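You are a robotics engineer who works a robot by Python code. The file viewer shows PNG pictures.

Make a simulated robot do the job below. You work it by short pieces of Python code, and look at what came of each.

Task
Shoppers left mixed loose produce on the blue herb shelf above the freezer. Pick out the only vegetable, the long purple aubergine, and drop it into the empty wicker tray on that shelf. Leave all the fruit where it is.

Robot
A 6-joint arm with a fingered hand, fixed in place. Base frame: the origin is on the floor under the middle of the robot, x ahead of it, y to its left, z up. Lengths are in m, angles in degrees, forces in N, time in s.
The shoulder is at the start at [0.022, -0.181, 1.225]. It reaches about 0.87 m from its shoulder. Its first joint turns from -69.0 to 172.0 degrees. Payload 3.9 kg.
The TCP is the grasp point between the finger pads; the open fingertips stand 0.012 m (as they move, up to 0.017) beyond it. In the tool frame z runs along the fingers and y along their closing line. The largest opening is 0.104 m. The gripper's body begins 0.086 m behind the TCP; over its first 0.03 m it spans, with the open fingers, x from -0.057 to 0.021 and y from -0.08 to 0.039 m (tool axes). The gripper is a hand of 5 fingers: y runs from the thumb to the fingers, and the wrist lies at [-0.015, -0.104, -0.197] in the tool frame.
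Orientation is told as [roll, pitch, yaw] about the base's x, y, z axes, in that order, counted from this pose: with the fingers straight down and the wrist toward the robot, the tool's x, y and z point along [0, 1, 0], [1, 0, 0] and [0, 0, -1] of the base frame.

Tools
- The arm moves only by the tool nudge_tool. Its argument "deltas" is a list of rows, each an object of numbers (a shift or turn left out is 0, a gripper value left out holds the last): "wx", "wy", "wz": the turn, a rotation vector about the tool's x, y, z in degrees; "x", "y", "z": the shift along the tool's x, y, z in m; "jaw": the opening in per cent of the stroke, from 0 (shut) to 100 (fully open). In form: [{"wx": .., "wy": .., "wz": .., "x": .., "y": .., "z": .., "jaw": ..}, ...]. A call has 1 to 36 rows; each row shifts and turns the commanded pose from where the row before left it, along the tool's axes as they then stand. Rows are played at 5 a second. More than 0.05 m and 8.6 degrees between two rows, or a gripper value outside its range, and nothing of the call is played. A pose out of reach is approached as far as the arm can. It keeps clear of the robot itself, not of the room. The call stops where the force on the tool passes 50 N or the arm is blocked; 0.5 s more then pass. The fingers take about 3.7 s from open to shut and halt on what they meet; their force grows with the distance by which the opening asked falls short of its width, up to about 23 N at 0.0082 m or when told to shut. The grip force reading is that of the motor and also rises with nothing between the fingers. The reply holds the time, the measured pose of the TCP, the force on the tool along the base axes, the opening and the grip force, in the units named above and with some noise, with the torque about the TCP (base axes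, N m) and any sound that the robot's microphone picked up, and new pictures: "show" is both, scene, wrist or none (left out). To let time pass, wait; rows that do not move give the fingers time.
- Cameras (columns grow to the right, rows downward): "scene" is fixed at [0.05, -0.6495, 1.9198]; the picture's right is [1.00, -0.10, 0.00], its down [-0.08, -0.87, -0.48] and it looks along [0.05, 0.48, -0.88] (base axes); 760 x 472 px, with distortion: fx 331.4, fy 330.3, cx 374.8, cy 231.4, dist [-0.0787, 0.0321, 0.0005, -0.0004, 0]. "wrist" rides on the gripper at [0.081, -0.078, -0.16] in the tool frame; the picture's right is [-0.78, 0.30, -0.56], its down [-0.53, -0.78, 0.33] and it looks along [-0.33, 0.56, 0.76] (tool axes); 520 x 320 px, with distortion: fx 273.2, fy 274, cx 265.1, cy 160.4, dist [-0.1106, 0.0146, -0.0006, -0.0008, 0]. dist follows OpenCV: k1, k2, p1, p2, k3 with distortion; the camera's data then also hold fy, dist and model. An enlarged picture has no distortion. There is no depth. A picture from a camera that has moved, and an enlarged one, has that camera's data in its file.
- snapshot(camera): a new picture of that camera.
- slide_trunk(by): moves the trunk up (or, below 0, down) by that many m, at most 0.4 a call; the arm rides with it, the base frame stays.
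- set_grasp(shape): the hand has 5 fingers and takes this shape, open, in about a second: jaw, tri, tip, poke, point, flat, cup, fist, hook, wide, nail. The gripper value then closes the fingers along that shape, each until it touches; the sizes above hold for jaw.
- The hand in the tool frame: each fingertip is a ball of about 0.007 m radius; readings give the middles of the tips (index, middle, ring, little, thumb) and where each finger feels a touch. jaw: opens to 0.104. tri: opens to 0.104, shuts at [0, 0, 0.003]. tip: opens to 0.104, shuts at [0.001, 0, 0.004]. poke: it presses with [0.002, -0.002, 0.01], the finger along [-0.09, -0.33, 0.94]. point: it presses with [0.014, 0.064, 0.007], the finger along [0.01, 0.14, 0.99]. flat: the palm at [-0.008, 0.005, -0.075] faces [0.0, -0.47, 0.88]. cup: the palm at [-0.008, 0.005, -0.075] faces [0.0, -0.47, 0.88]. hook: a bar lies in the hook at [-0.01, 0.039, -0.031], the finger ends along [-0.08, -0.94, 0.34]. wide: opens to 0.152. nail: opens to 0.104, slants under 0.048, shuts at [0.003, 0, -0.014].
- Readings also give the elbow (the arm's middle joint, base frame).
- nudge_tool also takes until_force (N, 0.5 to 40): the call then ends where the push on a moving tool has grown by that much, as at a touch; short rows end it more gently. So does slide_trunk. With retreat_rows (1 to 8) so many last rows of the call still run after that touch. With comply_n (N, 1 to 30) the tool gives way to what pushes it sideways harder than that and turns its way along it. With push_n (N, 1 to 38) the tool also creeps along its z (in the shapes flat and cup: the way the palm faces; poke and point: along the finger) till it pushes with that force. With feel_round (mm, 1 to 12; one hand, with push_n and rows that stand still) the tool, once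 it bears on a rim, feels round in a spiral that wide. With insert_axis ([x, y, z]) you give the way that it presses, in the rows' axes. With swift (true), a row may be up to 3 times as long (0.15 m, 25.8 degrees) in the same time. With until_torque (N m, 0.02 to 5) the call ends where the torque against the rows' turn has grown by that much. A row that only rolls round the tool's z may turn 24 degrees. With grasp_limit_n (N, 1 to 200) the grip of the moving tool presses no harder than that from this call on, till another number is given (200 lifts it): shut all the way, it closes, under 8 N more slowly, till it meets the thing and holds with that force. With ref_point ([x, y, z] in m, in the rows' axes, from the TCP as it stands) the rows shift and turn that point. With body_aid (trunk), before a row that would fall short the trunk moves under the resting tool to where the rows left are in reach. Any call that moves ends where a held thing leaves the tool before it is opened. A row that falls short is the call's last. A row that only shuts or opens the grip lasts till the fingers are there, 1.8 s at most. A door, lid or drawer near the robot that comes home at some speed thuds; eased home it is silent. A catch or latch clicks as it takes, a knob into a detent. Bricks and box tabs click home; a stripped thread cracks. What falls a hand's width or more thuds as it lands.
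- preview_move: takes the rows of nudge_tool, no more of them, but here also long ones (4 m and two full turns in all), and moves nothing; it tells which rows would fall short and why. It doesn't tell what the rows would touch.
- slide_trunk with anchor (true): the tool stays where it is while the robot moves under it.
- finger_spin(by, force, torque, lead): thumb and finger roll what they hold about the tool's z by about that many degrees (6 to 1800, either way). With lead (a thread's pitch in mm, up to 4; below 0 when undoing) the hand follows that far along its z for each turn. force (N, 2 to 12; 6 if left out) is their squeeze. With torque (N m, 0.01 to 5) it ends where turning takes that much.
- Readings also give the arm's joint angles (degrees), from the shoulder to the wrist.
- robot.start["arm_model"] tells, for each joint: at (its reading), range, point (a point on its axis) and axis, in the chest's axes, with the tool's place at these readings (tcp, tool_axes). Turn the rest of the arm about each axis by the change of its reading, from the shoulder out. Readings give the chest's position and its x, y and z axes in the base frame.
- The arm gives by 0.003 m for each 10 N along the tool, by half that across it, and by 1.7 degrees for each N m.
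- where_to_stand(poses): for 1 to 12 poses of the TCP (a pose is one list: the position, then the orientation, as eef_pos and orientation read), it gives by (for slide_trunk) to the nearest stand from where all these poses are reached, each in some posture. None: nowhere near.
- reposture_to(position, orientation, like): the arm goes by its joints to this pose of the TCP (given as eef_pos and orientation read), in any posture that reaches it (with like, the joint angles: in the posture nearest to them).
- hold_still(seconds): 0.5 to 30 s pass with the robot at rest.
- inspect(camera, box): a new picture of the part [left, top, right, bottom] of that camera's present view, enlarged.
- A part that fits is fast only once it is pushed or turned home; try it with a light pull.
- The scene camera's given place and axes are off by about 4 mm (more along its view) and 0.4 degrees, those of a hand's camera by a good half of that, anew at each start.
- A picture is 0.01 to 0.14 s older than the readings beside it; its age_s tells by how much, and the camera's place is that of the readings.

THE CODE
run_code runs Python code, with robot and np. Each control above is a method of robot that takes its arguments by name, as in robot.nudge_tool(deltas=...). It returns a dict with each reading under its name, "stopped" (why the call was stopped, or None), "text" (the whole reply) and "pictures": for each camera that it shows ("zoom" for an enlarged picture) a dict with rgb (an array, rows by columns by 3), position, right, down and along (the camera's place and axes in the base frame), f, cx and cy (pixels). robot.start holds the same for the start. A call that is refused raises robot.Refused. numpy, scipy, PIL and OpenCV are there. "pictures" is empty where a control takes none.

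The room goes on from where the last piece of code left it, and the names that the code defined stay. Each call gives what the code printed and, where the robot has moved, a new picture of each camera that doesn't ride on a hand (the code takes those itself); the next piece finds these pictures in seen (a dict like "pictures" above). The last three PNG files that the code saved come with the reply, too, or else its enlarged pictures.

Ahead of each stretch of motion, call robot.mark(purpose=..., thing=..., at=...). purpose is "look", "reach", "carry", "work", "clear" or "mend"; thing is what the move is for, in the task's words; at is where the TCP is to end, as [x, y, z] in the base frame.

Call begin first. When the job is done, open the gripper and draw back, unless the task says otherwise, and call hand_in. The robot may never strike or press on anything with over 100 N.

Request:
begin()

```text
The code runs in /workdir/runs/start0.
time: 0.0
eef_pos: [0.3377, -0.282, 1.3706]
orientation: [0.1, 0.0, -0.1]
force: [-0.9, -0.1, 0.0]
ft_torque: [0.01, 0.04, 0.03]
gripper_width: 0.1036
grip_force: 0.1
shape: jaw
fingertips: [[0.0054, 0.058, 0.0035], [-0.0107, 0.0588, 0.0033], [-0.0284, 0.0594, 0.0001], [-0.0436, 0.0568, -0.0183], [-0.0002, -0.0592, 0.0017]]
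joint angles: [24.3, 144.8, 0.0, 101.8, -37.9, 65.3, -172.5]
elbow: [-0.0511, -0.372, 1.4872]
trunk travel left (down, up): [-0.33, 0.128]
chest position: [-0.0195, -0.0036, 1.2247]
chest axes: [[0.999, -0.0001, -0.0441], [0.0002, 1.0, 0.0031], [0.0441, -0.0031, 0.999]]
at 0 s; pictures: scene
```

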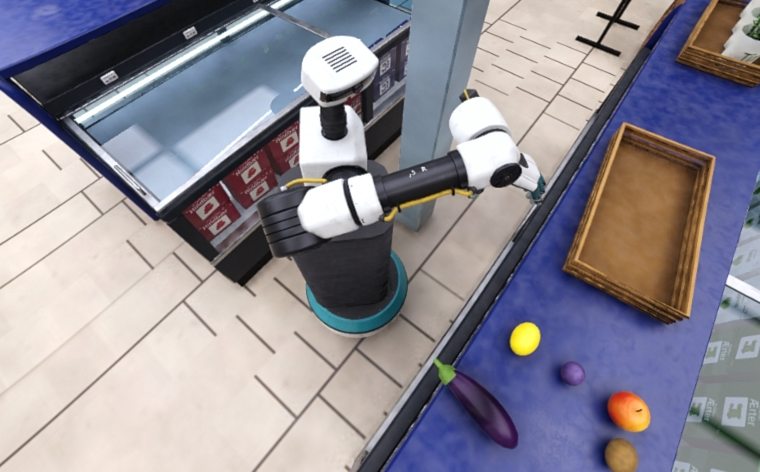

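```python
import json
s=robot.start
for k,v in s.items():
    if k!='pictures': print(k,':',v)
for k,p in s['pictures'].items():
    print(k,{a:b for a,b in p.items() if a!='rgb'})
from PIL import Image
w=robot.snapshot(camera='wrist')
p=w['pictures']['wrist']; W0=p
print({a:b for a,b in p.items() if a!='rgb'})
Image.fromarray(p['rgb']).resize((1040,640),Image.LANCZOS).save('w0.png')
z=robot.inspect(camera='scene',box=[400,300,680,472])
Z0=z['pictures']['zoom']
print({a:b for a,b in Z0.items() if a!='rgb'},Z0['rgb'].shape)
Image.fromarray(Z0['rgb']).save('z0.png')
S0=s['pictures']['scene']
Image.fromarray(S0['rgb']).resize((1520,944),Image.LANCZOS).save('s0.png')
```

```text
stopped : None
text : time: 0.0
eef_pos: [0.3377, -0.282, 1.3706]
orientation: [0.1, 0.0, -0.1]
force: [-0.9, -0.1, 0.0]
ft_torque: [0.01, 0.04, 0.03]
gripper_width: 0.1036
grip_force: 0.1
shape: jaw
fingertips: [[0.0054, 0.058, 0.0035], [-0.0107, 0.0588, 0.0033], [-0.0284, 0.0594, 0.0001], [-0.0436, 0.0568, -0.0183], [-0.0002, -0.0592, 0.0017]]
joint angles: [24.3, 144.8, 0.0, 101.8, -37.9, 65.3, -172.5]
elbow: [-0.0511, -0.372, 1.4872]
trunk travel left (down, up): [-0.33, 0.128]
chest position: [-0.0195, -0.0036, 1.2247]
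chest axes: [[0.999, -0.0001, -0.0441], [0.0002, 1.0, 0.0031], [0.0441, -0.0031, 0.999]]
time : 0.0
eef_pos : [0.3377, -0.282, 1.3706]
orientation : [0.1, 0.0, -0.1]
force : [-0.9, -0.1, 0.0]
ft_torque : [0.01, 0.04, 0.03]
gripper_width : 0.1036
grip_force : 0.1
shape : jaw
fingertips : [[0.0054, 0.058, 0.0035], [-0.0107, 0.0588, 0.0033], [-0.0284, 0.0594, 0.0001], [-0.0436, 0.0568, -0.0183], [-0.0002, -0.0592, 0.0017]]
joint angles : [24.3, 144.8, 0.0, 101.8, -37.9, 65.3, -172.5]
elbow : [-0.0511, -0.372, 1.4872]
trunk travel left (down, up) : [-0.33, 0.128]
chest position : [-0.0195, -0.0036, 1.2247]
chest axes : [[0.999, -0.0001, -0.0441], [0.0002, 1.0, 0.0031], [0.0441, -0.0031, 0.999]]
arm_model : {'at': [24.32, 144.76, 0.0, 101.76, -37.94, 65.29, -172.46], 'range': [[-66.0, 170.0], [-23.0, 147.0], [0.0, 0.0], [2.0, 144.0], [-164.0, 164.0], [-115.0, 115.0], [-172.0, 172.0]], 'point': [[0.0403, -0.1078, 0.0014], [0.0403, -0.1775, 0.0016], [0.0069, -0.2345, 0.0757], [-0.0438, -0.3676, 0.2609], [0.0451, -0.3729, 0.3095], [0.237, -0.2873, 0.3558], [0.272, -0.2876, 0.3134]], 'axis': [[-0.0001, -1.0, 0.0031], [-0.9114, -0.0012, -0.4116], [0.0, 0.0, 0.0], [-0.2374, 0.8184, 0.5233], [0.9608, 0.1183, 0.2508], [-0.099, 0.9912, -0.0881], [0.6369, -0.0048, -0.7709]], 'slides': [False, False, False, False, False, False, False], 'tcp': [0.3502, -0.2734, 0.1633], 'tool_axes': [[0.0021, 1.0, -0.0045], [0.999, -0.0019, 0.0447], [0.0447, -0.0046, -0.999]]}
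scene {'position': array([ 0.05  , -0.6495,  1.9198]), 'right': array([ 0.9953, -0.0968,  0.    ]), 'down': array([-0.0849, -0.8729, -0.4805]), 'along': array([ 0.0465,  0.4783, -0.877 ]), 'f': 331.4, 'cx': 374.8, 'cy': 231.4, 'fy': 330.3, 'dist': array([-0.0787,  0.0321,  0.0005, -0.0004,  0.    ]), 'model': 'radial', 'age_s': 0.029}
wrist {'position': array([ 0.2606, -0.2015,  1.5296]), 'right': array([ 0.2929, -0.778 ,  0.5559]), 'down': array([-0.7785, -0.5316, -0.3339]), 'along': array([ 0.5553, -0.3349, -0.7613]), 'f': 273.2, 'cx': 265.1, 'cy': 160.4, 'fy': 274.0, 'dist': array([-0.1106,  0.0146, -0.0006, -0.0008,  0.    ]), 'model': 'radial', 'age_s': 0.021}
{'position': array([ 0.2606, -0.2015,  1.5296]), 'right': array([ 0.2929, -0.778 ,  0.5559]), 'down': array([-0.7785, -0.5316, -0.3339]), 'along': array([ 0.5553, -0.3349, -0.7613]), 'f': 273.2, 'cx': 265.1, 'cy': 160.4, 'fy': 274.0, 'dist': array([-0.1106,  0.0146, -0.0006, -0.0008,  0.    ]), 'model': 'radial', 'age_s': 0.021}
{'position': array([ 0.05  , -0.6495,  1.9198]), 'right': array([ 0.9953, -0.0968,  0.    ]), 'down': array([-0.0849, -0.8729, -0.4805]), 'along': array([ 0.0465,  0.4783, -0.877 ]), 'f': 852.0, 'cx': -65.1, 'cy': -177.4, 'age_s': 0.029} (473, 760, 3)
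at 0 s; pictures: w0.png, z0.png, s0.png
```

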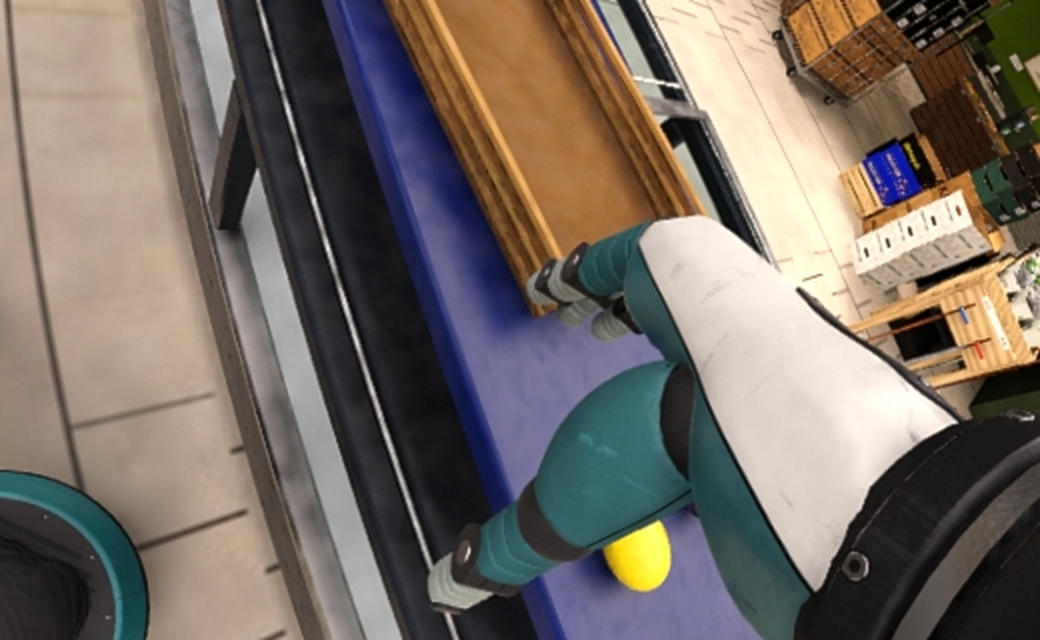

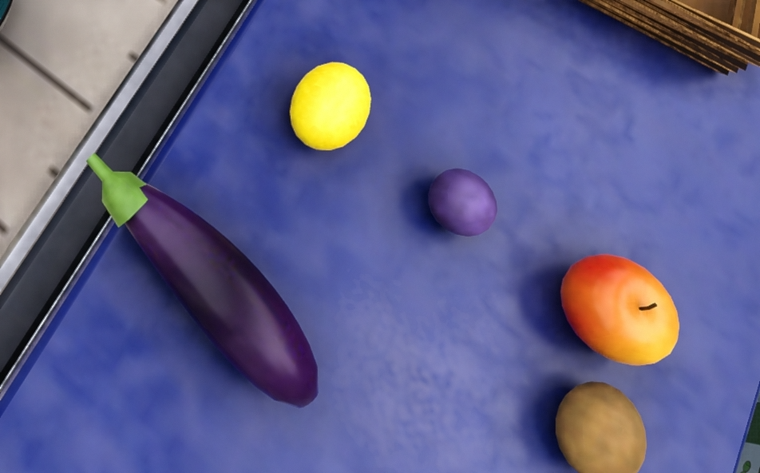

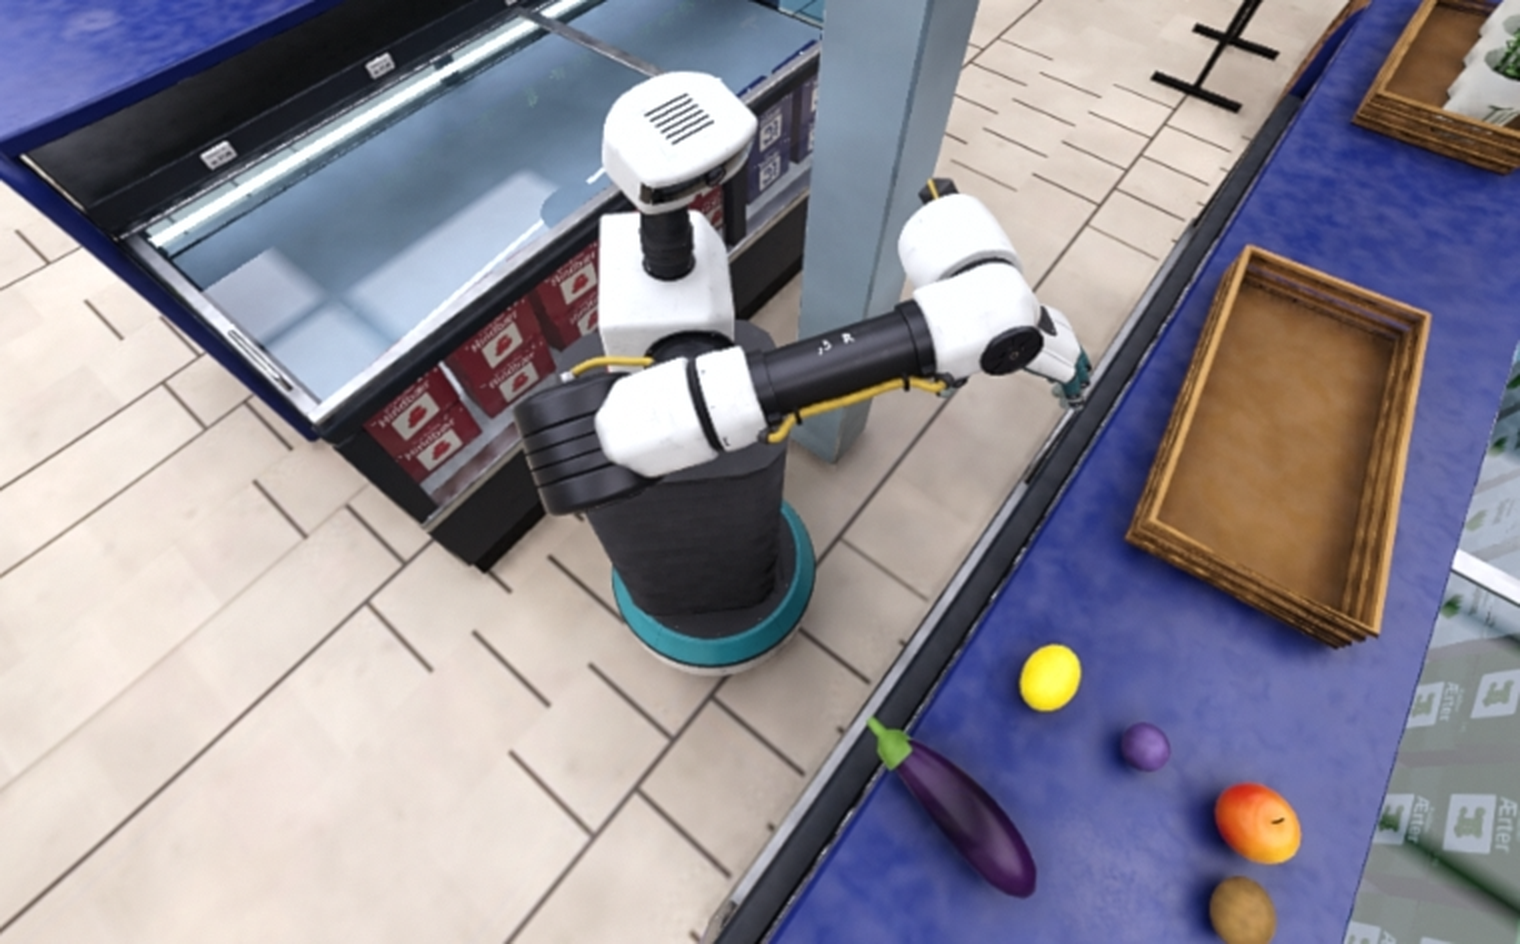

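```python
import cv2
def ray(p,u,v):
    f=p['f'];fy=p.get('fy',f)
    if 'dist' in p:
        K=np.array([[f,0,p['cx']],[0,fy,p['cy']],[0,0,1]])
        x,y=cv2.undistortPointsIter(np.array([[[u,v]]],float),K,np.array(p['dist'],float),None,None,(3,100,1e-9))[0,0]
    else: x,y=(u-p['cx'])/f,(v-p['cy'])/fy
    d=x*np.array(p['right'])+y*np.array(p['down'])+np.array(p['along'])
    return np.array(p['position']),d/np.linalg.norm(d)
def onz(p,u,v,z):
    o,d=ray(p,u,v);return o+d*(z-o[2])/d[2]
def tri(*rs):
    A=np.zeros((3,3));b=np.zeros(3)
    for o,d in rs:
        M=np.eye(3)-np.outer(d,d);A+=M;b+=M@o
    x=np.linalg.solve(A,b)
    return x,[float(np.linalg.norm(np.cross(x-o,d))) for o,d in rs]
def proj(p,X):
    X=np.atleast_2d(X)-np.array(p['position'])
    c=np.stack([X@p['right'],X@p['down'],X@p['along']],1)
    f=p['f'];fy=p.get('fy',f)
    K=np.array([[f,0,p['cx']],[0,fy,p['cy']],[0,0,1]])
    return cv2.projectPoints(c,np.zeros(3),np.zeros(3),K,np.array(p.get('dist',np.zeros(5)),float))[0][:,0]
np.set_printoptions(precision=4,suppress=True)
print(tri(ray(S0,525,338.7),ray(W0,318.5,276)))
print(tri(ray(S0,563,269.5),ray(W0,267,158)))
Z1=robot.inspect(camera='scene',box=[540,110,740,340])['pictures']['zoom']
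Z2=robot.inspect(camera='wrist',box=[160,0,400,180])['pictures']['zoom']
Z3=robot.inspect(camera='wrist',box=[220,200,400,320])['pictures']['zoom']
for n,z in (('z1',Z1),('z2',Z2),('z3',Z3)):
    Image.fromarray(z['rgb']).save(n+'.png');print(z['rgb'].shape)
```

```text
(array([ 0.3971, -0.5435,  1.156 ]), [0.005891151024739444, 0.005891151024739251])
(array([ 0.5662, -0.3806,  1.1287]), [0.004681620097803892, 0.004681620097803767])
(473, 760, 3)
(321, 520, 3)
(321, 520, 3)
at 0 s; pictures: z1.png, z2.png, z3.png
```

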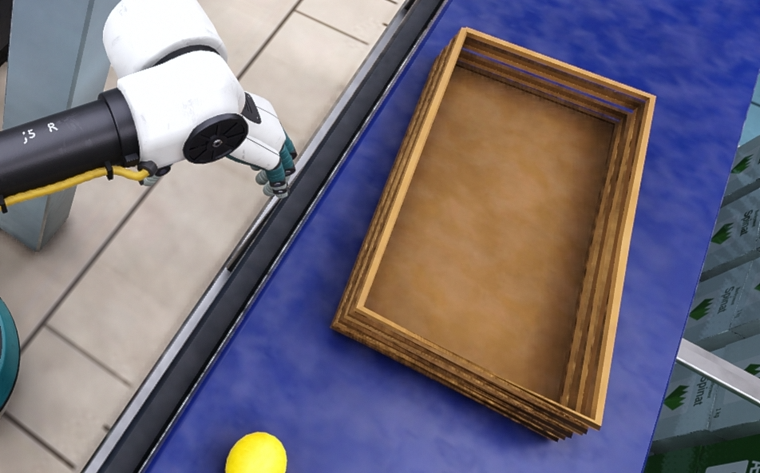

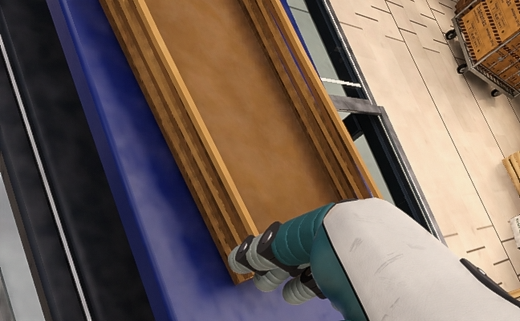

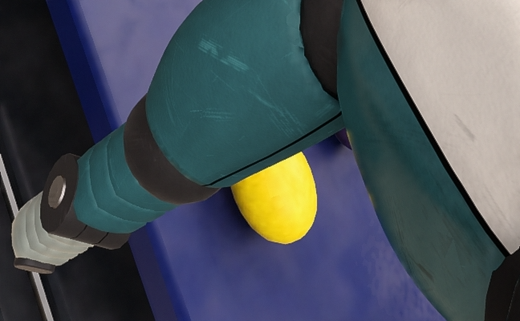

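```python
print('corner',tri(ray(Z1,331,327),ray(Z2,235,284)))
print('lemon',tri(ray(Z0,330.5,106),ray(Z3,274,193)))
def line(p,a,b,z):
    A=onz(p,*a,z);B=onz(p,*b,z);return A,B
def dist(A,B,P):
    d=(B-A)[:2];d/=np.linalg.norm(d);v=(P-A)[:2];return d[0]*v[1]-d[1]*v[0]
for z in np.arange(1.10,1.24,0.01):
    # outer top rim near side
    A,B=line(Z1,(463,28),(354,308),z);C,D=line(Z2,(137,0),(251,235),z)
    A2,B2=line(Z1,(655,97),(602,428),z);C2,D2=line(Z2,(280,0),(381,198),z)
    A3,B3=line(Z1,(757,80),(642,472),z);C3,D3=line(Z2,(286,0),(320,80),z)
    print(round(z,3),np.array([dist(A,B,C),dist(A,B,D),dist(A2,B2,C2),dist(A2,B2,D2),dist(A3,B3,C3),dist(A3,B3,D3)]))
for z in (1.12,1.15,1.19):
    print(z,[onz(Z1,*q,z) for q in [(463,28),(655,97),(602,428),(354,308)]])
for z in (1.14,1.155,1.17):
    print(z,[onz(Z0,*q,z) for q in [(92,157),(135,205),(232,298),(308,400),(205,333),(262,273)]])
```

```text
corner (array([ 0.5648, -0.3813,  1.1286]), [0.004171617278538759, 0.004171617278538609])
lemon (array([ 0.3969, -0.5439,  1.1561]), [0.0063592850653361455, 0.006359285065336189])
1.1 [0.0508 0.0534 0.0911 0.0872 0.0129 0.0092]
1.11 [ 0.044   0.0465  0.08    0.0762  0.0025 -0.0011]
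1.12 [ 0.0372  0.0397  0.0689  0.0651 -0.0078 -0.0114]
1.13 [ 0.0304  0.0328  0.0577  0.0541 -0.0182 -0.0216]
1.14 [ 0.0236  0.0259  0.0466  0.043  -0.0285 -0.0319]
1.15 [ 0.0168  0.0191  0.0355  0.032  -0.0388 -0.0421]
1.16 [ 0.01    0.0122  0.0243  0.021  -0.0492 -0.0524]
1.17 [ 0.0032  0.0054  0.0132  0.0099 -0.0595 -0.0626]
1.18 [-0.0036 -0.0015  0.0021 -0.0011 -0.0699 -0.0729]
1.19 [-0.0104 -0.0084 -0.0091 -0.0122 -0.0802 -0.0831]
1.2 [-0.0172 -0.0152 -0.0202 -0.0232 -0.0905 -0.0934]
1.21 [-0.024  -0.0221 -0.0313 -0.0343 -0.1009 -0.1036]
1.22 [-0.0308 -0.0289 -0.0425 -0.0453 -0.1112 -0.1139]
1.23 [-0.0376 -0.0358 -0.0536 -0.0563 -0.1216 -0.1241]
1.12 [array([1.0117, 0.1389, 1.12  ]), array([ 1.2472, -0.0418,  1.12  ]), array([ 0.8564, -0.5377,  1.12  ]), array([ 0.6164, -0.3537,  1.12  ])]
1.15 [array([0.9756, 0.1093, 1.15  ]), array([ 1.2023, -0.0646,  1.15  ]), array([ 0.8261, -0.5419,  1.15  ]), array([ 0.5952, -0.3648,  1.15  ])]
1.19 [array([0.9275, 0.0699, 1.19  ]), array([ 1.1424, -0.095 ,  1.19  ]), array([ 0.7858, -0.5474,  1.19  ]), array([ 0.5668, -0.3796,  1.19  ])]
1.14 [array([ 0.1939, -0.5633,  1.14  ]), array([ 0.2228, -0.604 ,  1.14  ]), array([ 0.2858, -0.6785,  1.14  ]), array([ 0.3255, -0.7504,  1.14  ]), array([ 0.2583, -0.6999,  1.14  ]), array([ 0.3146, -0.6635,  1.14  ])]
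1.155 [array([ 0.1912, -0.5649,  1.155 ]), array([ 0.2195, -0.6049,  1.155 ]), array([ 0.2812, -0.6779,  1.155 ]), array([ 0.3202, -0.7485,  1.155 ]), array([ 0.2543, -0.6989,  1.155 ]), array([ 0.3095, -0.6632,  1.155 ])]
1.17 [array([ 0.1884, -0.5666,  1.17  ]), array([ 0.2162, -0.6057,  1.17  ]), array([ 0.2767, -0.6773,  1.17  ]), array([ 0.3149, -0.7465,  1.17  ]), array([ 0.2503, -0.698 ,  1.17  ]), array([ 0.3044, -0.663 ,  1.17  ])]
at 0 s; pictures: none, as the robot has not moved
```

```python
from scipy.spatial.transform import Rotation as Rot, Slerp
from scipy.optimize import least_squares
am=s['arm_model']
R0=np.array([[0,1,0],[1,0,0],[0,0,-1]],float).T
def Rof(o): return Rot.from_euler('xyz',o,degrees=True).as_matrix()@R0
def oOf(R): return Rot.from_matrix(R@R0.T).as_euler('xyz',degrees=True)
Cp=np.array(s['chest position']);Ca=np.array(s['chest axes']).T
def fk(q,Cp=Cp,Ca=Ca,full=False):
    R=np.eye(3);t=np.zeros(3);pts=[]
    for i in range(7):
        a=np.array(am['axis'][i]);p=np.array(am['point'][i])
        pts.append(Cp+Ca@(R@p+t))
        if np.linalg.norm(a)<.5: continue
        Ri=Rot.from_rotvec(a/np.linalg.norm(a)*np.radians(q[i]-am['at'][i])).as_matrix()
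        t=t+R@(p-Ri@p);R=R@Ri
    P=Cp+Ca@(R@np.array(am['tcp'])+t);RR=Ca@R@np.array(am['tool_axes']).T
    return (P,RR,np.array(pts)) if full else (P,RR)
idx=[0,1,3,4,5,6]
lo=np.array(am['range'])[idx,0];hi=np.array(am['range'])[idx,1]
def ik(P,R,q0,dz=0,bounded=True):
    def f(x):
        q=np.zeros(7);q[idx]=x
        p,r=fk(q,Cp+[0,0,dz])
        return np.r_[(p-P)*5,Rot.from_matrix(r@R.T).as_rotvec()]
    x0=np.array(q0,float)[idx]
    r=least_squares(f,np.clip(x0,lo+.01,hi-.01),bounds=(lo,hi)) if bounded else least_squares(f,x0)
    q=np.zeros(7);q[idx]=r.x
    return q,np.linalg.norm(r.fun)
def allik(P,o,dz=0,n=40):
    out=[];rng=np.random.default_rng(0)
    for _ in range(n):
        q0=np.zeros(7);q0[idx]=rng.uniform(lo,hi)
        q,e=ik(np.array(P),Rof(o),q0,dz)
        if e<2e-3 and not any(np.abs(q-u).max()<2 for u in out): out.append(q)
    return out
np.set_printoptions(precision=3,suppress=True,linewidth=160)
for P,o in [(s['eef_pos'],[0,0,0]),([.28,-.68,1.15],[0,0,35]),([.28,-.68,1.28],[0,0,35]),([.28,-.68,1.15],[0,0,-145]),([.78,-.31,1.16],[0,0,-39]),([.78,-.31,1.28],[0,0,-39]),([.78,-.31,1.16],[0,0,-10])]:
    print(P,o)
    for q in allik(P,o): print('   ',q.round(0),'elbow',fk(q,full=True)[2][3])
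```

```text
[0.3377, -0.282, 1.3706] [0, 0, 0]
[0.28, -0.68, 1.15] [0, 0, 35]
    [ 24.  93.   0.  32. -69. 104.  94.] elbow [ 0.043 -0.512  1.249]
    [ 49.  86.   0.  31. -94. 111.  95.] elbow [ 0.059 -0.511  1.228]
[0.28, -0.68, 1.28] [0, 0, 35]
[0.28, -0.68, 1.15] [0, 0, -145]
    [-10. 115.   0.  57. -97. 107. -70.] elbow [ 0.08  -0.481  1.355]
    [  -4.  110.    0.   84.   85. -113.  135.] elbow [ 0.062 -0.493  1.332]
[0.78, -0.31, 1.16] [0, 0, -39]
[0.78, -0.31, 1.28] [0, 0, -39]
[0.78, -0.31, 1.16] [0, 0, -10]
at 0 s; pictures: none, as the robot has not moved
```

```python
def Rt(yaw,tx=0,ty=0):
    # tx>0: fingers lean toward tool +y ; ty>0: fingers lean toward tool +x
    return Rof([0,0,yaw])@Rot.from_euler('YX',[ty,-tx],degrees=True).as_matrix()
qg=np.array([-10,115,0,57,-97,107,-70.])
for dz in (0,0.06,0.12):
  for ty in (0,8):
    for z in (1.145,1.20,1.26):
        q,e=ik(np.array([.285,-.685,z]),Rt(-145,0,ty),qg,dz);print('grasp',dz,ty,z,q.round(0),round(e,4))
qp=np.array([40,110,0,40,-50,60,-140.])
for dz in (0,0.06,0.12):
  for tx in (5,12,20):
    for z in (1.16,1.25):
        q,e=ik(np.array([.76,-.325,z]),Rt(-39,tx,8),qp,dz);print('place',dz,tx,z,q.round(0),round(e,4))
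Z4=robot.inspect(camera='scene',box=[410,350,540,460])['pictures']['zoom']
Image.fromarray(Z4['rgb']).resize((1520,946),Image.LANCZOS).save('z4.png')
```

```text
grasp 0 0 1.145 [-13. 116.   0.  55. -95. 105. -71.] 0.0
grasp 0 0 1.2 [-13. 121.   0.  49. -92. 108. -77.] 0.0
grasp 0 0 1.26 [-16. 127.   0.  40. -89. 110. -86.] 0.0
grasp 0 8 1.145 [  -1.  111.    0.   65. -106.  107.  -63.] 0.0
grasp 0 8 1.2 [  -3.  117.    0.   60. -101.  108.  -68.] 0.0
grasp 0 8 1.26 [ -6. 125.   0.  52. -96. 108. -75.] 0.0
grasp 0.06 0 1.145 [-16. 111.   0.  59. -96. 101. -66.] 0.0
grasp 0.06 0 1.2 [-13. 116.   0.  56. -95. 105. -71.] 0.0
grasp 0.06 0 1.26 [-13. 121.   0.  49. -92. 108. -77.] 0.0
grasp 0.06 8 1.145 [  -0.  103.    0.   69. -112.  106.  -59.] 0.0
grasp 0.06 8 1.2 [  -1.  110.    0.   66. -107.  107.  -62.] 0.0
grasp 0.06 8 1.26 [  -3.  117.    0.   60. -101.  108.  -68.] 0.0
grasp 0.12 0 1.145 [-23. 109.   0.  60. -94.  94. -62.] 0.0
grasp 0.12 0 1.2 [-16. 111.   0.  59. -96. 101. -65.] 0.0
grasp 0.12 0 1.26 [-13. 116.   0.  56. -95. 105. -71.] 0.0
grasp 0.12 8 1.145 [  -5.   99.    0.   70. -114.  102.  -55.] 0.0
grasp 0.12 8 1.2 [  -0.  102.    0.   69. -113.  106.  -58.] 0.0
grasp 0.12 8 1.26 [  -1.  110.    0.   66. -107.  107.  -62.] 0.0
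place 0 5 1.16 [ -43.  147.    0.   70.   -5.    9. -172.] 0.5193
place 0 5 1.25 [ -36.  147.    0.   67.   -5.   16. -172.] 0.576
place 0 12 1.16 [ -42.  147.    0.   73.   -7.    1. -172.] 0.5062
place 0 12 1.25 [ -36.  147.    0.   70.   -8.    9. -172.] 0.5582
place 0 20 1.16 [ -42.  147.    0.   76.   -9.   -7. -172.] 0.4986
place 0 20 1.25 [ -35.  147.    0.   73.  -11.    0. -172.] 0.5442
place 0.06 5 1.16 [  73.   23.    0.   45. -164.   71. -161.] 0.2872
place 0.06 5 1.25 [ -40.  147.    0.   69.   -5.   12. -172.] 0.5342
place 0.06 12 1.16 [  68.   24.    0.   52. -164.   68. -160.] 0.3071
place 0.06 12 1.25 [ -40.  147.    0.   72.   -7.    4. -172.] 0.5197
place 0.06 20 1.16 [  63.   24.    0.   59. -164.   64. -160.] 0.3372
place 0.06 20 1.25 [ -40.  147.    0.   75.  -10.   -5. -172.] 0.5103
place 0.12 5 1.16 [  68.   23.    0.   43. -164.   66. -161.] 0.2672
place 0.12 5 1.25 [  76.   23.    0.   45. -164.   73. -161.] 0.2998
place 0.12 12 1.16 [  63.   23.    0.   51. -164.   63. -160.] 0.2923
place 0.12 12 1.25 [  71.   24.    0.   53. -164.   70. -161.] 0.3169
place 0.12 20 1.16 [  58.   24.    0.   57. -164.   58. -160.] 0.3278
place 0.12 20 1.25 [  66.   25.    0.   60. -164.   66. -160.] 0.3438
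at 0 s; pictures: z4.png
```

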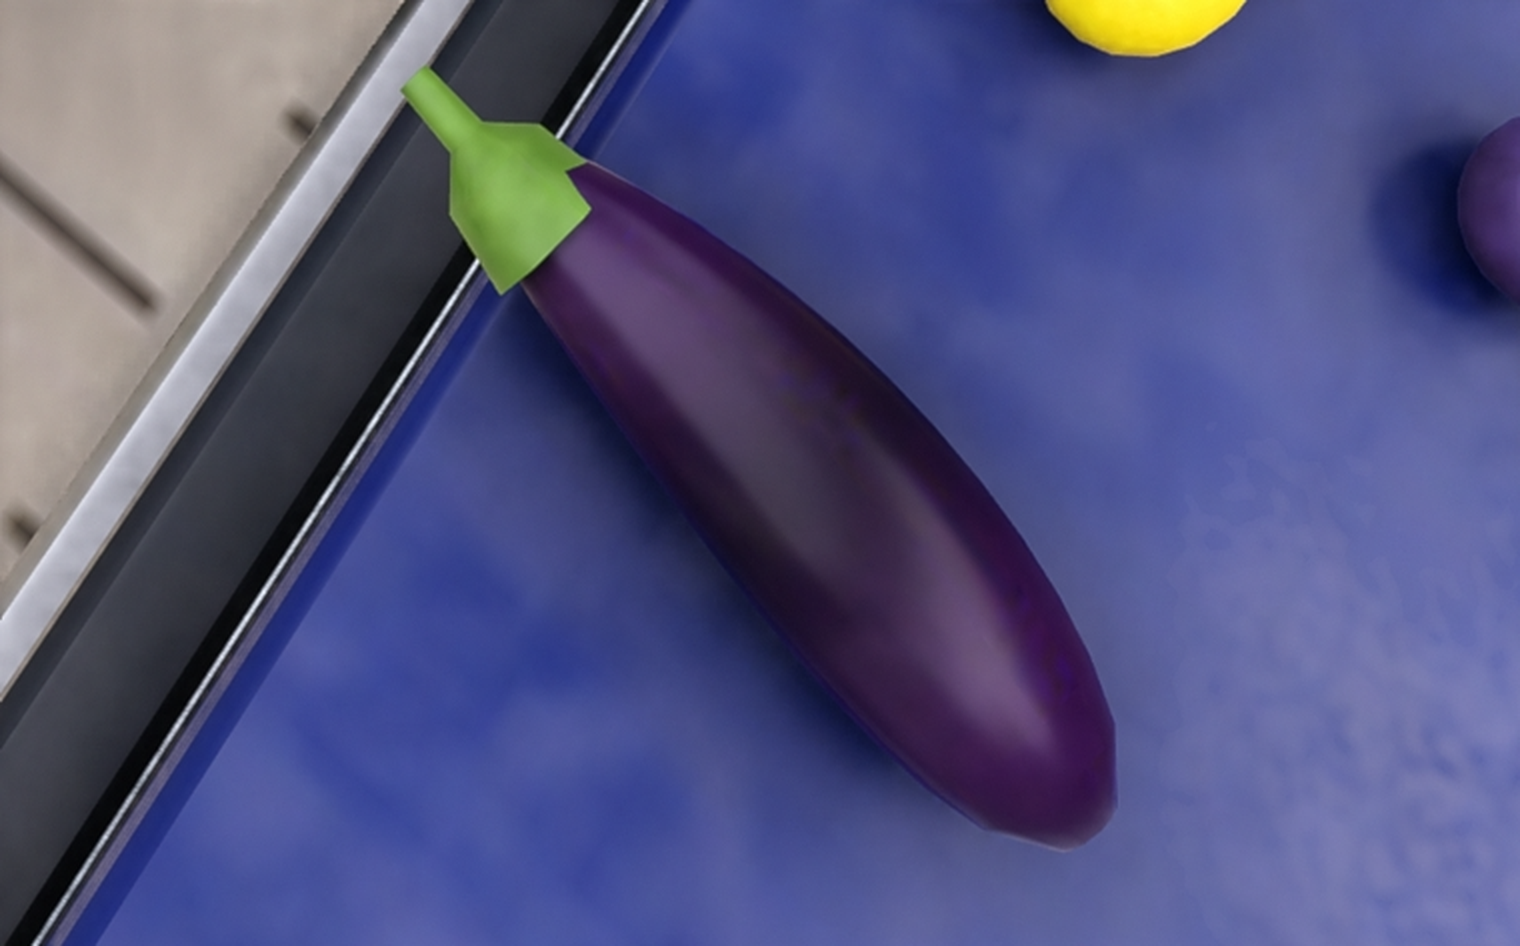

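```python
def allikR(P,R,dz=0,n=14):
    out=[];rng=np.random.default_rng(0)
    for _ in range(n):
        q0=np.zeros(7);q0[idx]=rng.uniform(lo,hi)
        q,e=ik(np.array(P),R,q0,dz)
        if e<2e-3 and not any(np.abs(q-u).max()<2 for u in out): out.append(q)
    return out
import time;t=time.time()
for yaw,tx,ty in ((-39,12,8),(-39,20,0),(-55,15,12),(-70,15,20),(-20,12,0)):
    print(yaw,tx,ty)
    for q in allikR([.74,-.34,1.16],Rt(yaw,tx,ty)): print('   ',q.round(0),'elbow',fk(q,full=True)[2][3])
print(time.time()-t)
```

```text
-39 12 8
    [ 78.   4.   0.  46. -21. -77.  35.] elbow [ 0.348 -0.206  1.172]
-39 20 0
    [  74.   14.    0.   61.  161.   80. -158.] elbow [ 0.335 -0.259  1.148]
    [ 75.   1.   0.  49. -32. -73.  33.] elbow [ 0.345 -0.19   1.151]
-55 15 12
    [  77.   12.    0.   56.  156.   85. -138.] elbow [ 0.34  -0.252  1.164]
    [ 78.   1.   0.  42. -35. -77.  55.] elbow [ 0.349 -0.188  1.17 ]
-70 15 20
    [  77.    9.    0.   56.  146.   87. -120.] elbow [ 0.343 -0.235  1.165]
    [ 79.  -1.   0.  37. -43. -79.  75.] elbow [ 0.349 -0.178  1.175]
-20 12 0
    [ 79.   7.   0.  48.  -9. -77.  12.] elbow [ 0.347 -0.22   1.174]
1.639847993850708
at 0 s; pictures: none, as the robot has not moved
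```

```python
for dz in (0,0.12):
  for yaw,tx,ty in ((35,0,0),(35,12,0),(35,10,-10),(35,0,-15),(-145,0,0),(-145,0,12),(-145,-10,12)):
    for z in (1.145,1.26):
        print(dz,yaw,tx,ty,z)
        for q in allikR([.285,-.685,z],Rt(yaw,tx,ty),dz,24):
            if q[1]<92: print('      ',q.round(0),'elbow',fk(q,Cp+[0,0,dz],full=True)[2][3])
for dz in (0.12,):
  for yaw,tx,ty in ((-39,12,0),(-39,12,8),(-39,20,0),(-20,12,0),(-20,12,-10)):
    for z in (1.16,1.26):
      print(dz,yaw,tx,ty,z)
      for q in allikR([.75,-.34,z],Rt(yaw,tx,ty),dz): print('      ',q.round(0),'elbow',fk(q,Cp+[0,0,dz],full=True)[2][3])
print(robot.where_to_stand(poses=[[.285,-.685,1.145,0,0,35],[.285,-.685,1.26,0,0,35],[.75,-.34,1.16,*oOf(Rt(-30,12,0))]])['text'])
```

```text
0 35 0 0 1.145
       [  61.   82.    0.   28. -106.  113.   92.] elbow [ 0.075 -0.509  1.226]
0 35 0 0 1.26
0 35 12 0 1.145
       [ 53.  84.   0.  21. -89. 111.  89.] elbow [ 0.066 -0.51   1.225]
0 35 12 0 1.26
0 35 10 -10 1.145
0 35 10 -10 1.26
0 35 0 -15 1.145
0 35 0 -15 1.26
0 -145 0 0 1.145
0 -145 0 0 1.26
0 -145 0 12 1.145
0 -145 0 12 1.26
0 -145 -10 12 1.145
0 -145 -10 12 1.26
0.12 35 0 0 1.145
0.12 35 0 0 1.26
       [  56.   83.    0.   29. -102.  112.   92.] elbow [ 0.071 -0.51   1.344]
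0.12 35 12 0 1.145
0.12 35 12 0 1.26
       [ 45.  85.   0.  22. -82. 109.  89.] elbow [ 0.062 -0.511  1.344]
       [ 18.  91.   0.  24. -54. 103.  88.] elbow [ 0.049 -0.512  1.356]
0.12 35 10 -10 1.145
0.12 35 10 -10 1.26
0.12 35 0 -15 1.145
0.12 35 0 -15 1.26
0.12 -145 0 0 1.145
0.12 -145 0 0 1.26
0.12 -145 0 12 1.145
0.12 -145 0 12 1.26
0.12 -145 -10 12 1.145
0.12 -145 -10 12 1.26
0.12 -39 12 0 1.16
       [  70.   14.    0.   48.  164.   72. -153.] elbow [ 0.328 -0.261  1.247]
       [ 71.   3.   0.  37. -29. -66.  39.] elbow [ 0.339 -0.196  1.251]
0.12 -39 12 0 1.26
       [  81.   14.    0.   44.  163.   78. -157.] elbow [ 0.342 -0.26   1.309]
       [ 82.   3.   0.  33. -28. -72.  35.] elbow [ 0.352 -0.196  1.315]
0.12 -39 12 8 1.16
       [ 67.   4.   0.  45. -22. -66.  40.] elbow [ 0.331 -0.206  1.229]
0.12 -39 12 8 1.26
       [ 78.   4.   0.  42. -21. -74.  37.] elbow [ 0.348 -0.206  1.291]
0.12 -39 20 0 1.16
       [  63.   13.    0.   59.  160.   69. -151.] elbow [ 0.315 -0.258  1.21 ]
       [ 64.   2.   0.  46. -35. -62.  41.] elbow [ 0.326 -0.191  1.212]
0.12 -39 20 0 1.26
       [  73.   13.    0.   58.  160.   77. -156.] elbow [ 0.335 -0.257  1.265]
       [ 74.   1.   0.  45. -33. -70.  36.] elbow [ 0.344 -0.19   1.269]
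0.12 -20 12 0 1.16
       [ 67.   7.   0.  48.  -9. -65.  15.] elbow [ 0.33 -0.22  1.23]
0.12 -20 12 0 1.26
       [ 78.   6.   0.  44. -10. -73.  13.] elbow [ 0.347 -0.219  1.293]
0.12 -20 12 -10 1.16
       [ 69.   4.   0.  43. -20. -64.  14.] elbow [ 0.335 -0.204  1.239]
0.12 -20 12 -10 1.26
       [ 80.   4.   0.  39. -19. -71.  11.] elbow [ 0.35  -0.203  1.302]
by: None
at 0 s; pictures: scene
```

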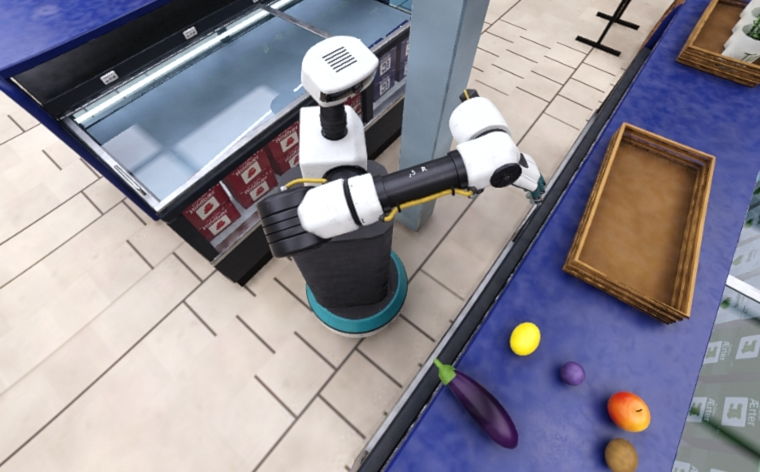

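```python
AX=[np.array(am['axis'][i])/np.linalg.norm(am['axis'][i]) for i in idx];PT=[np.array(am['point'][i]) for i in idx];AT=np.array(am['at'])[idx]
KK=[np.array([[0,-a[2],a[1]],[a[2],0,-a[0]],[-a[1],a[0],0]]) for a in AX];K2=[k@k for k in KK]
TCP0=np.array(am['tcp']);TA=Rot.from_matrix(np.array(am['tool_axes']).T).as_matrix();I3=np.eye(3)
Ca=Rot.from_matrix(Ca).as_matrix()
def fkj(x):
    R=I3;t=np.zeros(3);ps=[];as_=[]
    for i in range(6):
        ps.append(R@PT[i]+t);as_.append(R@AX[i])
        th=np.radians(x[i]-AT[i]);Ri=I3+np.sin(th)*KK[i]+(1-np.cos(th))*K2[i]
        t=t+R@(PT[i]-Ri@PT[i]);R=R@Ri
    P=R@TCP0+t;as_=np.array(as_);ps=np.array(ps)
    return P,R@TA,np.vstack([np.cross(as_,P-ps).T*3,as_.T]),ps
def ikf(P,R,x0,dz=0,it=30,C=None):
    cp,ca=(Cp+[0,0,dz],Ca) if C is None else C
    P=ca.T@(np.array(P)-cp);R=ca.T@R;x=np.array(x0,float)
    for _ in range(it):
        p,r,J,ps=fkj(x)
        e=np.r_[(P-p)*3,cv2.Rodrigues(R@r.T)[0][:,0]]
        if np.linalg.norm(e)<1e-4: return x,True,np.linalg.svd(J)[1][-1]
        d=J.T@np.linalg.solve(J@J.T+1e-4*np.eye(6),e)
        m=np.abs(d).max()
        if m>.4:d*=.4/m
        x=x+np.degrees(d)
    return x,False,0
def marg(x): return np.minimum(x-lo,hi-x).min()
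wrap=lambda x:(x+180)%360-180
t=time.time();res=[]
seeds={35:[[80,60,50,-120,105,95],[80,60,50,60,-105,-85]],-145:[[100,45,70,120,110,-60],[100,30,60,-60,-110,120]]}
for y0 in (35,-145):
  for si,sd in enumerate(seeds[y0]):
    for dz in (0,0.06,0.12):
      print('yaw',y0,'seed',si,'dz',dz)
      for tx in (-30,-20,-10,0,10,20,30):
        row=''
        for ty in (-30,-20,-10,0,10,20,30):
            x,ok,sv=ikf([.285,-.685,1.145],Rt(y0,tx,ty),sd,dz);x=wrap(x)
            x2,ok2,sv2=ikf([.30,-.67,1.25],Rt(y0,tx,ty),x,dz) if ok else (x,False,0)
            row+=('%4d/%4d(%3d)'%(marg(x),marg(x2) if ok2 else -99,x[1]) if ok else '      --      ')
        print('  tx %3d'%tx,row)
print(time.time()-t)
```

```text
--            --            --            --            --            --      
  tx  30       --            --            --         5/  10( 79)      --            --            --      
yaw 35 seed 0 dz 0.12
  tx -30       --            --            --        16/  -6( 83)   1/ -11( 70)      --            --      
  tx -20       --            --            --            --         3/  -8( 73)      --            --      
  tx -10       --            --            --            --         5/  -5( 74)      --            --      
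  tx   0       --            --            --            --         6/  10(100)      --            --      
  tx  10       --            --            --            --            --            --            --      
  tx  20       --            --            --            --            --            --            --      
  tx  30       --            --            --         2/ -99( 92)      --            --            --      
yaw 35 seed 1 dz 0
  tx -30       --            --            --       -15/ -14( 67) -11/ -99( 54)      --            --      
  tx -20       --            --            --        -8/ -15( 75)      --            --            --      
  tx -10       --            --            --         4/ -15( 86)      --            --            --      
  tx   0       --            --            --            --            --            --            --      
  tx  10       --            --            --            --            --            --            --      
  tx  20       --            --            --            --            --            --            --      
  tx  30       --            --            --            --            --            --            --      
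yaw 35 seed 1 dz 0.06
  tx -30       --            --            --         6/ -20( 83) -13/ -99( 61)      --            --      
  tx -20       --            --            --            --       -11/ -99( 66)      --            --      
  tx -10       --            --            --            --        -7/ -99( 71)      --            --      
  tx   0       --            --            --            --        -3/ -99( 75)      --            --      
  tx  10       --            --            --            --         0/ -99( 77)      --            --      
  tx  20       --            --            --            --            --            --            --      
  tx  30       --            --            --            --            --            --            --      
yaw 35 seed 1 dz 0.12
  tx -30       --            --            --            --        -5/ -16( 65)      --            --      
  tx -20       --            --            --            --         0/ -16( 71)      --            --      
  tx -10       --            --            --            --         5/ -13( 76)      --            --      
  tx   0       --            --            --            --         8/  -9( 79)      --            --      
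  tx  10       --            --            --            --         8/  -2( 78)      --            --      
  tx  20       --            --            --            --            --            --            --      
  tx  30       --            --            --        11/ -99( 86)      --            --            --      
yaw -145 seed 0 dz 0
  tx -30       --            --       -19/ -52( 74)  -5/ -27( 88)      --            --            --      
  tx -20       --       -17/ -99( 62) -21/ -23( 71) -14/ -40( 81)      --            --            --      
  tx -10       --       -19/ -99( 61) -23/ -22( 68) -19/ -52( 76)      --            --            --      
  tx   0       --       -20/ -99( 59) -23/ -20( 65) -22/ -24( 72) -16/ -48( 81)      --            --      
  tx  10  -10/ -99( 51) -19/ -13( 56) -23/ -18( 62) -23/ -21( 68) -21/ -62( 75) -15/ -48( 84)      --      
  tx  20  -14/ -99( 51) -18/ -12( 55) -21/ -14( 59) -23/ -17( 63) -23/ -19( 69) -22/ -21( 74) -18/ -55( 81)
  tx  30  -13/  -7( 50) -16/  -9( 53) -18/ -11( 56) -20/ -12( 59) -22/ -14( 63) -23/ -16( 67) -23/ -18( 70)
yaw -145 seed 0 dz 0.06
  tx -30       --       -13/ -99( 69)  -9/ -24( 79)      --            --            --            --      
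  tx -20       --       -16/ -99( 67) -14/ -34( 75)      --            --            --            --      
  tx -10       --       -18/ -19( 64) -17/ -46( 72)  11/   8(103)      --            --            --      
  tx   0       --       -19/ -20( 62) -20/ -25( 68) -15/ -40( 76)  -1/ -24( 91)      --            --      
  tx  10  -12/ -99( 54) -19/ -19( 59) -21/ -23( 64) -19/ -25( 71) -15/ -39( 78)  -4/ -24( 90)      --      
  tx  20  -14/ -13( 52) -18/ -17( 56) -21/ -20( 61) -21/ -22( 65) -20/ -24( 70) -17/ -45( 76) -13/ -33( 81)
  tx  30  -13/ -11( 51) -16/ -14( 54) -19/ -16( 57) -20/ -18( 60) -21/ -20( 64) -21/ -22( 67) -20/ -23( 70)
yaw -145 seed 0 dz 0.12
  tx -30       --         8/  -2(110)   1/ -18( 82)      --            --            --            --      
  tx -20       --       -10/ -36( 68)  -4/ -21( 78)      --            --            --            --      
  tx -10       --       -14/ -22( 65) -10/ -24( 73)   4/ -19( 87)      --            --            --      
  tx   0       --       -14/ -22( 62) -14/ -35( 69)  -7/ -23( 77)      --            --            --      
  tx  10   -7/ -14( 54) -15/ -21( 59) -16/ -24( 65) -14/ -33( 71)  -8/ -23( 78)   1/ -18( 88)      --      
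  tx  20  -11/ -16( 52) -15/ -20( 56) -17/ -22( 60) -17/ -24( 65) -15/ -39( 69) -12/ -27( 73)  -9/ -21( 77)
  tx  30  -11/ -14( 50) -14/ -17( 53) -16/ -19( 56) -18/ -21( 59) -18/ -23( 62) -17/ -23( 64) -16/ -23( 66)
yaw -145 seed 1 dz 0
  tx -30       --            --       -23/ -99( 63)      --            --            --            --      
  tx -20       --            --       -21/ -11( 58)  -4/   7( 94)      --            --            --      
  tx -10       --        -8/ -99( 50) -19/ -11( 55) -23/ -17( 63)      --            --            --      
  tx   0       --       -10/ -99( 48) -16/ -11( 52) -20/ -14( 57) -21/ -16( 67)      --            --      
  tx  10       --        -9/ -99( 47) -14/  -9( 49) -17/ -11( 53) -19/ -12( 58) -20/ -13( 67)      --      
  tx  20   -3/ -99( 43)  -8/  -5( 45) -11/  -7( 47) -13/  -8( 50) -15/  -9( 53) -16/  -9( 56) -17/ -10( 61)
  tx  30   -4/  -2( 43)  -6/  -4( 44)  -8/  -4( 46) -10/  -5( 48) -11/  -5( 49) -12/  -6( 51) -13/  -6( 53)
yaw -145 seed 1 dz 0.06
  tx -30       --       -12/ -99( 57) -13/ -22( 77)      --            --            --            --      
  tx -20       --       -13/ -99( 55)  12/   8(107)      --            --            --            --      
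  tx -10       --       -13/ -99( 52) -20/ -18( 59)      --            --            --            --      
  tx   0       --       -12/  -8( 50) -18/ -15( 54) -20/ -19( 62)      --            --            --      
  tx  10       --       -10/  -9( 47) -15/ -13( 51) -18/ -15( 55) -19/ -17( 62)      --            --      
  tx  20   -3/ -99( 43)  -9/  -8( 46) -12/ -10( 48) -14/ -12( 50) -16/ -13( 54) -16/ -14( 57) -16/ -14( 62)
  tx  30   -4/  -4( 43)  -7/  -6( 44)  -9/  -7( 46) -11/  -8( 47) -12/  -9( 49) -12/ -10( 50) -12/ -10( 52)
yaw -145 seed 1 dz 0.12
  tx -30       --       -13/ -13( 61)      --            --            --            --            --      
  tx -20       --       -13/ -13( 57) -10/ -24( 73)      --            --            --            --      
  tx -10       --       -12/ -13( 53)  20/  11(109)      --            --            --            --      
  tx   0       --       -11/ -13( 50) -16/ -18( 56)  12/   8(101)      --            --            --      
  tx  10       --        -9/ -12( 47) -13/ -15( 51) -15/ -18( 56) -14/ -19( 63)      --            --      
  tx  20    0/  -5( 42)  -7/ -10( 45) -11/ -12( 47) -12/ -14( 50) -13/ -15( 52) -13/ -16( 55) -12/ -16( 58)
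  tx  30   -1/  -5( 41)  -5/  -8( 42)  -7/  -9( 44)  -9/ -11( 45) -10/ -12( 47) -10/ -12( 48) -10/ -12( 49)
1.491487741470337
at 0 s; pictures: none, as the robot has not moved
```

```python
def full(x):
    q=np.zeros(7);q[idx]=x;return q
def jpath(xa,xb,dz,n=9):
    A=fk(full(xa),Cp+[0,0,dz])[0];B=fk(full(xb),Cp+[0,0,dz])[0]
    for t in np.linspace(0,1,n):
        x=np.array(xa)*(1-t)+np.array(xb)*t
        P,R,pts=fk(full(x),Cp+[0,0,dz],full=True)
        u=np.clip((P-A)@(B-A)/((B-A)@(B-A)),0,1)
        print('  ',x.round(0),P,'dev %.2f'%np.linalg.norm(P-A-u*(B-A)),'z',R[:,2].round(2),'xz %.2f'%R[2,0],'el',pts[3].round(2),'wr',pts[5].round(2))
xs=AT.copy()
print('plan1');
xa,_,_=ikf([.30,-.67,1.28],Rt(-145,0,8),[-3,117,60,-101,108,-68]);xb,_,_=ikf([.74,-.34,1.28],Rt(-39,15,8),[78,4,42,-21,-74,37]);jpath(xa,xb,0)
print('plan2 q6<0')
xb,ok,_=ikf([.285,-.685,1.22],Rt(35,10,8),[70,75,40,70,-110,-85],.12);print(ok);jpath(xs,xb,.12)
print('plan2 q6>0')
xb,ok,_=ikf([.285,-.685,1.25],Rt(35,10,3),[70,75,40,-110,110,90],.12);print(ok);jpath(xs,xb,.12)
for yaw in (-10,10,25,35):
  for tx,ty in ((15,0),(20,-10),(20,10),(20,-20),(30,0)):
    x,ok,sv=ikf([.75,-.36,1.16],Rt(yaw,tx,ty),[70,14,48,-190,72,190],.12);print(yaw,tx,ty,x.round(0),ok)
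```

```text
plan1
   [-10. 129.  49. -91. 109. -75.] [ 0.3  -0.67  1.28] dev 0.00 z [ 0.08 -0.11 -0.99] xz 0.14 el [ 0.09 -0.44  1.42] wr [ 0.36 -0.58  1.47]
   [  3. 113.  47. -82.  86. -62.] [ 0.363 -0.73   1.242] dev 0.09 z [ 0.69 -0.07 -0.72] xz 0.38 el [ 0.05 -0.49  1.35] wr [ 0.29 -0.65  1.44]
   [ 17.  97.  45. -74.  62. -48.] [ 0.43  -0.771  1.25 ] dev 0.16 z [ 0.98 -0.16 -0.12] xz 0.25 el [ 0.04 -0.51  1.27] wr [ 0.26 -0.7   1.37]
   [ 30.  82.  42. -66.  39. -34.] [ 0.471 -0.811  1.274] dev 0.22 z [ 0.81 -0.45  0.38] xz -0.27 el [ 0.07 -0.51  1.2 ] wr [ 0.27 -0.72  1.29]
   [ 43.  66.  40. -57.  16. -20.] [ 0.499 -0.837  1.27 ] dev 0.25 z [ 0.41 -0.8   0.44] xz -0.81 el [ 0.13 -0.48  1.14] wr [ 0.33 -0.7   1.24]
   [ 56.  50.  38. -49.  -7.  -7.] [ 0.549 -0.82   1.233] dev 0.27 z [ 0.14 -0.99  0.05] xz -0.98 el [ 0.21 -0.44  1.12] wr [ 0.42 -0.64  1.22]
   [ 70.  35.  35. -40. -30.   7.] [ 0.632 -0.729  1.2  ] dev 0.26 z [ 0.13 -0.87 -0.47] xz -0.69 el [ 0.28 -0.37  1.15] wr [ 0.51 -0.55  1.25]
   [ 83.  19.  33. -32. -54.  21.] [ 0.715 -0.559  1.214] dev 0.17 z [ 0.25 -0.49 -0.83] xz -0.22 el [ 0.33 -0.29  1.2 ] wr [ 0.58 -0.42  1.33]
   [ 96.   3.  31. -24. -77.  35.] [ 0.74 -0.34  1.28] dev 0.00 z [ 0.29 -0.06 -0.96] xz 0.14 el [ 0.35 -0.2   1.27] wr [ 0.6  -0.27  1.44]
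plan2 q6<0
True
   [  24.  145.  102.  -38.   65. -172.] [ 0.337 -0.278  1.492] dev 0.00 z [ 0. -0. -1.] xz -0.00 el [-0.05 -0.37  1.61] wr [ 0.23 -0.29  1.69]
   [  28.  137.   94.  -21.   43. -159.] [ 0.391 -0.26   1.645] dev 0.16 z [ 0.46  0.57 -0.68] xz 0.63 el [-0.05 -0.41  1.58] wr [ 0.21 -0.36  1.73]
   [  31.  129.   86.   -4.   21. -146.] [ 0.374 -0.351  1.817] dev 0.34 z [0.66 0.75 0.08] xz 0.94 el [-0.05 -0.44  1.54] wr [ 0.18 -0.43  1.75]
   [  34.  121.   78.   13.   -1. -133.] [ 0.304 -0.54   1.905] dev 0.49 z [0.52 0.37 0.77] xz 0.64 el [-0.04 -0.46  1.51] wr [ 0.15 -0.52  1.75]
   [  37.  113.   71.   30.  -23. -120.] [ 0.231 -0.752  1.848] dev 0.57 z [ 0.23 -0.35  0.91] xz -0.09 el [-0.03 -0.48  1.47] wr [ 0.13 -0.61  1.71]
   [  40.  106.   63.   47.  -45. -106.] [ 0.199 -0.894  1.667] dev 0.50 z [ 0.03 -0.91  0.42] xz -0.73 el [-0.01 -0.5   1.43] wr [ 0.12 -0.69  1.65]
   [ 44.  98.  55.  65. -67. -93.] [ 0.219 -0.91   1.451] dev 0.33 z [ 0.02 -0.94 -0.34] xz -0.85 el [ 0.01 -0.51  1.4 ] wr [ 0.13 -0.75  1.57]
   [ 47.  90.  47.  82. -90. -80.] [ 0.261 -0.818  1.29 ] dev 0.15 z [ 0.1  -0.45 -0.89] xz -0.45 el [ 0.04 -0.51  1.36] wr [ 0.15 -0.78  1.48]
   [  50.   82.   40.   99. -112.  -67.] [ 0.285 -0.685  1.22 ] dev 0.00 z [ 0.06  0.21 -0.98] xz 0.14 el [ 0.07 -0.51  1.33] wr [ 0.2  -0.8   1.39]
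plan2 q6>0
True
   [  24.  145.  102.  -38.   65. -172.] [ 0.337 -0.278  1.492] dev 0.00 z [ 0. -0. -1.] xz -0.00 el [-0.05 -0.37  1.61] wr [ 0.23 -0.29  1.69]
   [  30.  137.   91.  -47.   71. -140.] [ 0.344 -0.34   1.553] dev 0.08 z [ 0.24  0.33 -0.91] xz 0.41 el [-0.06 -0.41  1.57] wr [ 0.2  -0.36  1.72]
   [  35.  129.   80.  -55.   77. -108.] [ 0.342 -0.425  1.6  ] dev 0.17 z [ 0.58  0.51 -0.63] xz 0.74 el [-0.07 -0.44  1.54] wr [ 0.17 -0.44  1.74]
   [ 40. 121.  70. -64.  84. -75.] [ 0.328 -0.528  1.618] dev 0.24 z [ 0.87  0.4  -0.27] xz 0.72 el [-0.06 -0.47  1.5 ] wr [ 0.13 -0.52  1.73]
   [ 46. 113.  59. -72.  90. -43.] [ 0.305 -0.633  1.593] dev 0.27 z [ 1.    0.04 -0.03] xz 0.27 el [-0.05 -0.49  1.46] wr [ 0.11 -0.6   1.7 ]
   [ 51. 105.  49. -81.  96. -10.] [ 0.282 -0.717  1.523] dev 0.25 z [ 0.93 -0.36 -0.1 ] xz -0.35 el [-0.02 -0.5   1.42] wr [ 0.1  -0.67  1.64]
   [ 56.  97.  38. -89. 102.  22.] [ 0.269 -0.755  1.423] dev 0.19 z [ 0.72 -0.54 -0.44] xz -0.71 el [ 0.01 -0.51  1.39] wr [ 0.11 -0.73  1.58]
   [ 62.  89.  27. -98. 108.  55.] [ 0.27  -0.74   1.323] dev 0.09 z [ 0.43 -0.34 -0.84] xz -0.54 el [ 0.04 -0.51  1.37] wr [ 0.14 -0.77  1.5 ]
   [  67.   81.   17. -106.  114.   87.] [ 0.285 -0.685  1.25 ] dev 0.00 z [ 0.11  0.14 -0.98] xz 0.05 el [ 0.08 -0.51  1.35] wr [ 0.19 -0.78  1.43]
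-10 15 0 [  66.   24.   47. -162.   60.  172.] True
-10 20 -10 [  61.   22.   56. -170.   58.  171.] True
-10 20 10 [  61.   27.   49. -150.   54.  175.] True
-10 20 -20 [  60.   20.   59. -180.   59.  168.] True
-10 30 0 [  53.   26.   61. -158.   47.  176.] True
10 15 0 [  72.   26.   28. -140.   57.  140.] True
10 20 -10 [  63.   26.   44. -143.   54.  141.] True
10 20 10 [  72.   28.   23. -126.   54.  137.] True
10 20 -20 [  60.   25.   52. -151.   54.  140.] True
10 30 0 [  58.   29.   43. -123.   46.  136.] True
25 15 0 [  85.   26.    1. -130.   58.  111.] False
25 20 -10 [  71.   27.   26. -127.   56.  114.] True
25 20 10 [  81.   27.    4. -120.   63.  114.] False
25 20 -20 [  64.   27.   39. -131.   55.  115.] True
25 30 0 [  71.   28.   17. -107.   54.  105.] True
35 15 0 [  83.   27.    5. -128.   68.  104.] False
35 20 -10 [  94.   26.  -20. -119.   51.   80.] False
35 20 10 [  82.   27.    3. -119.   73.  106.] False
35 20 -20 [  71.   27.   25. -122.   58.   97.] True
35 30 0 [  90.   27.  -19. -105.   60.   79.] False
at 0 s; pictures: none, as the robot has not moved
```

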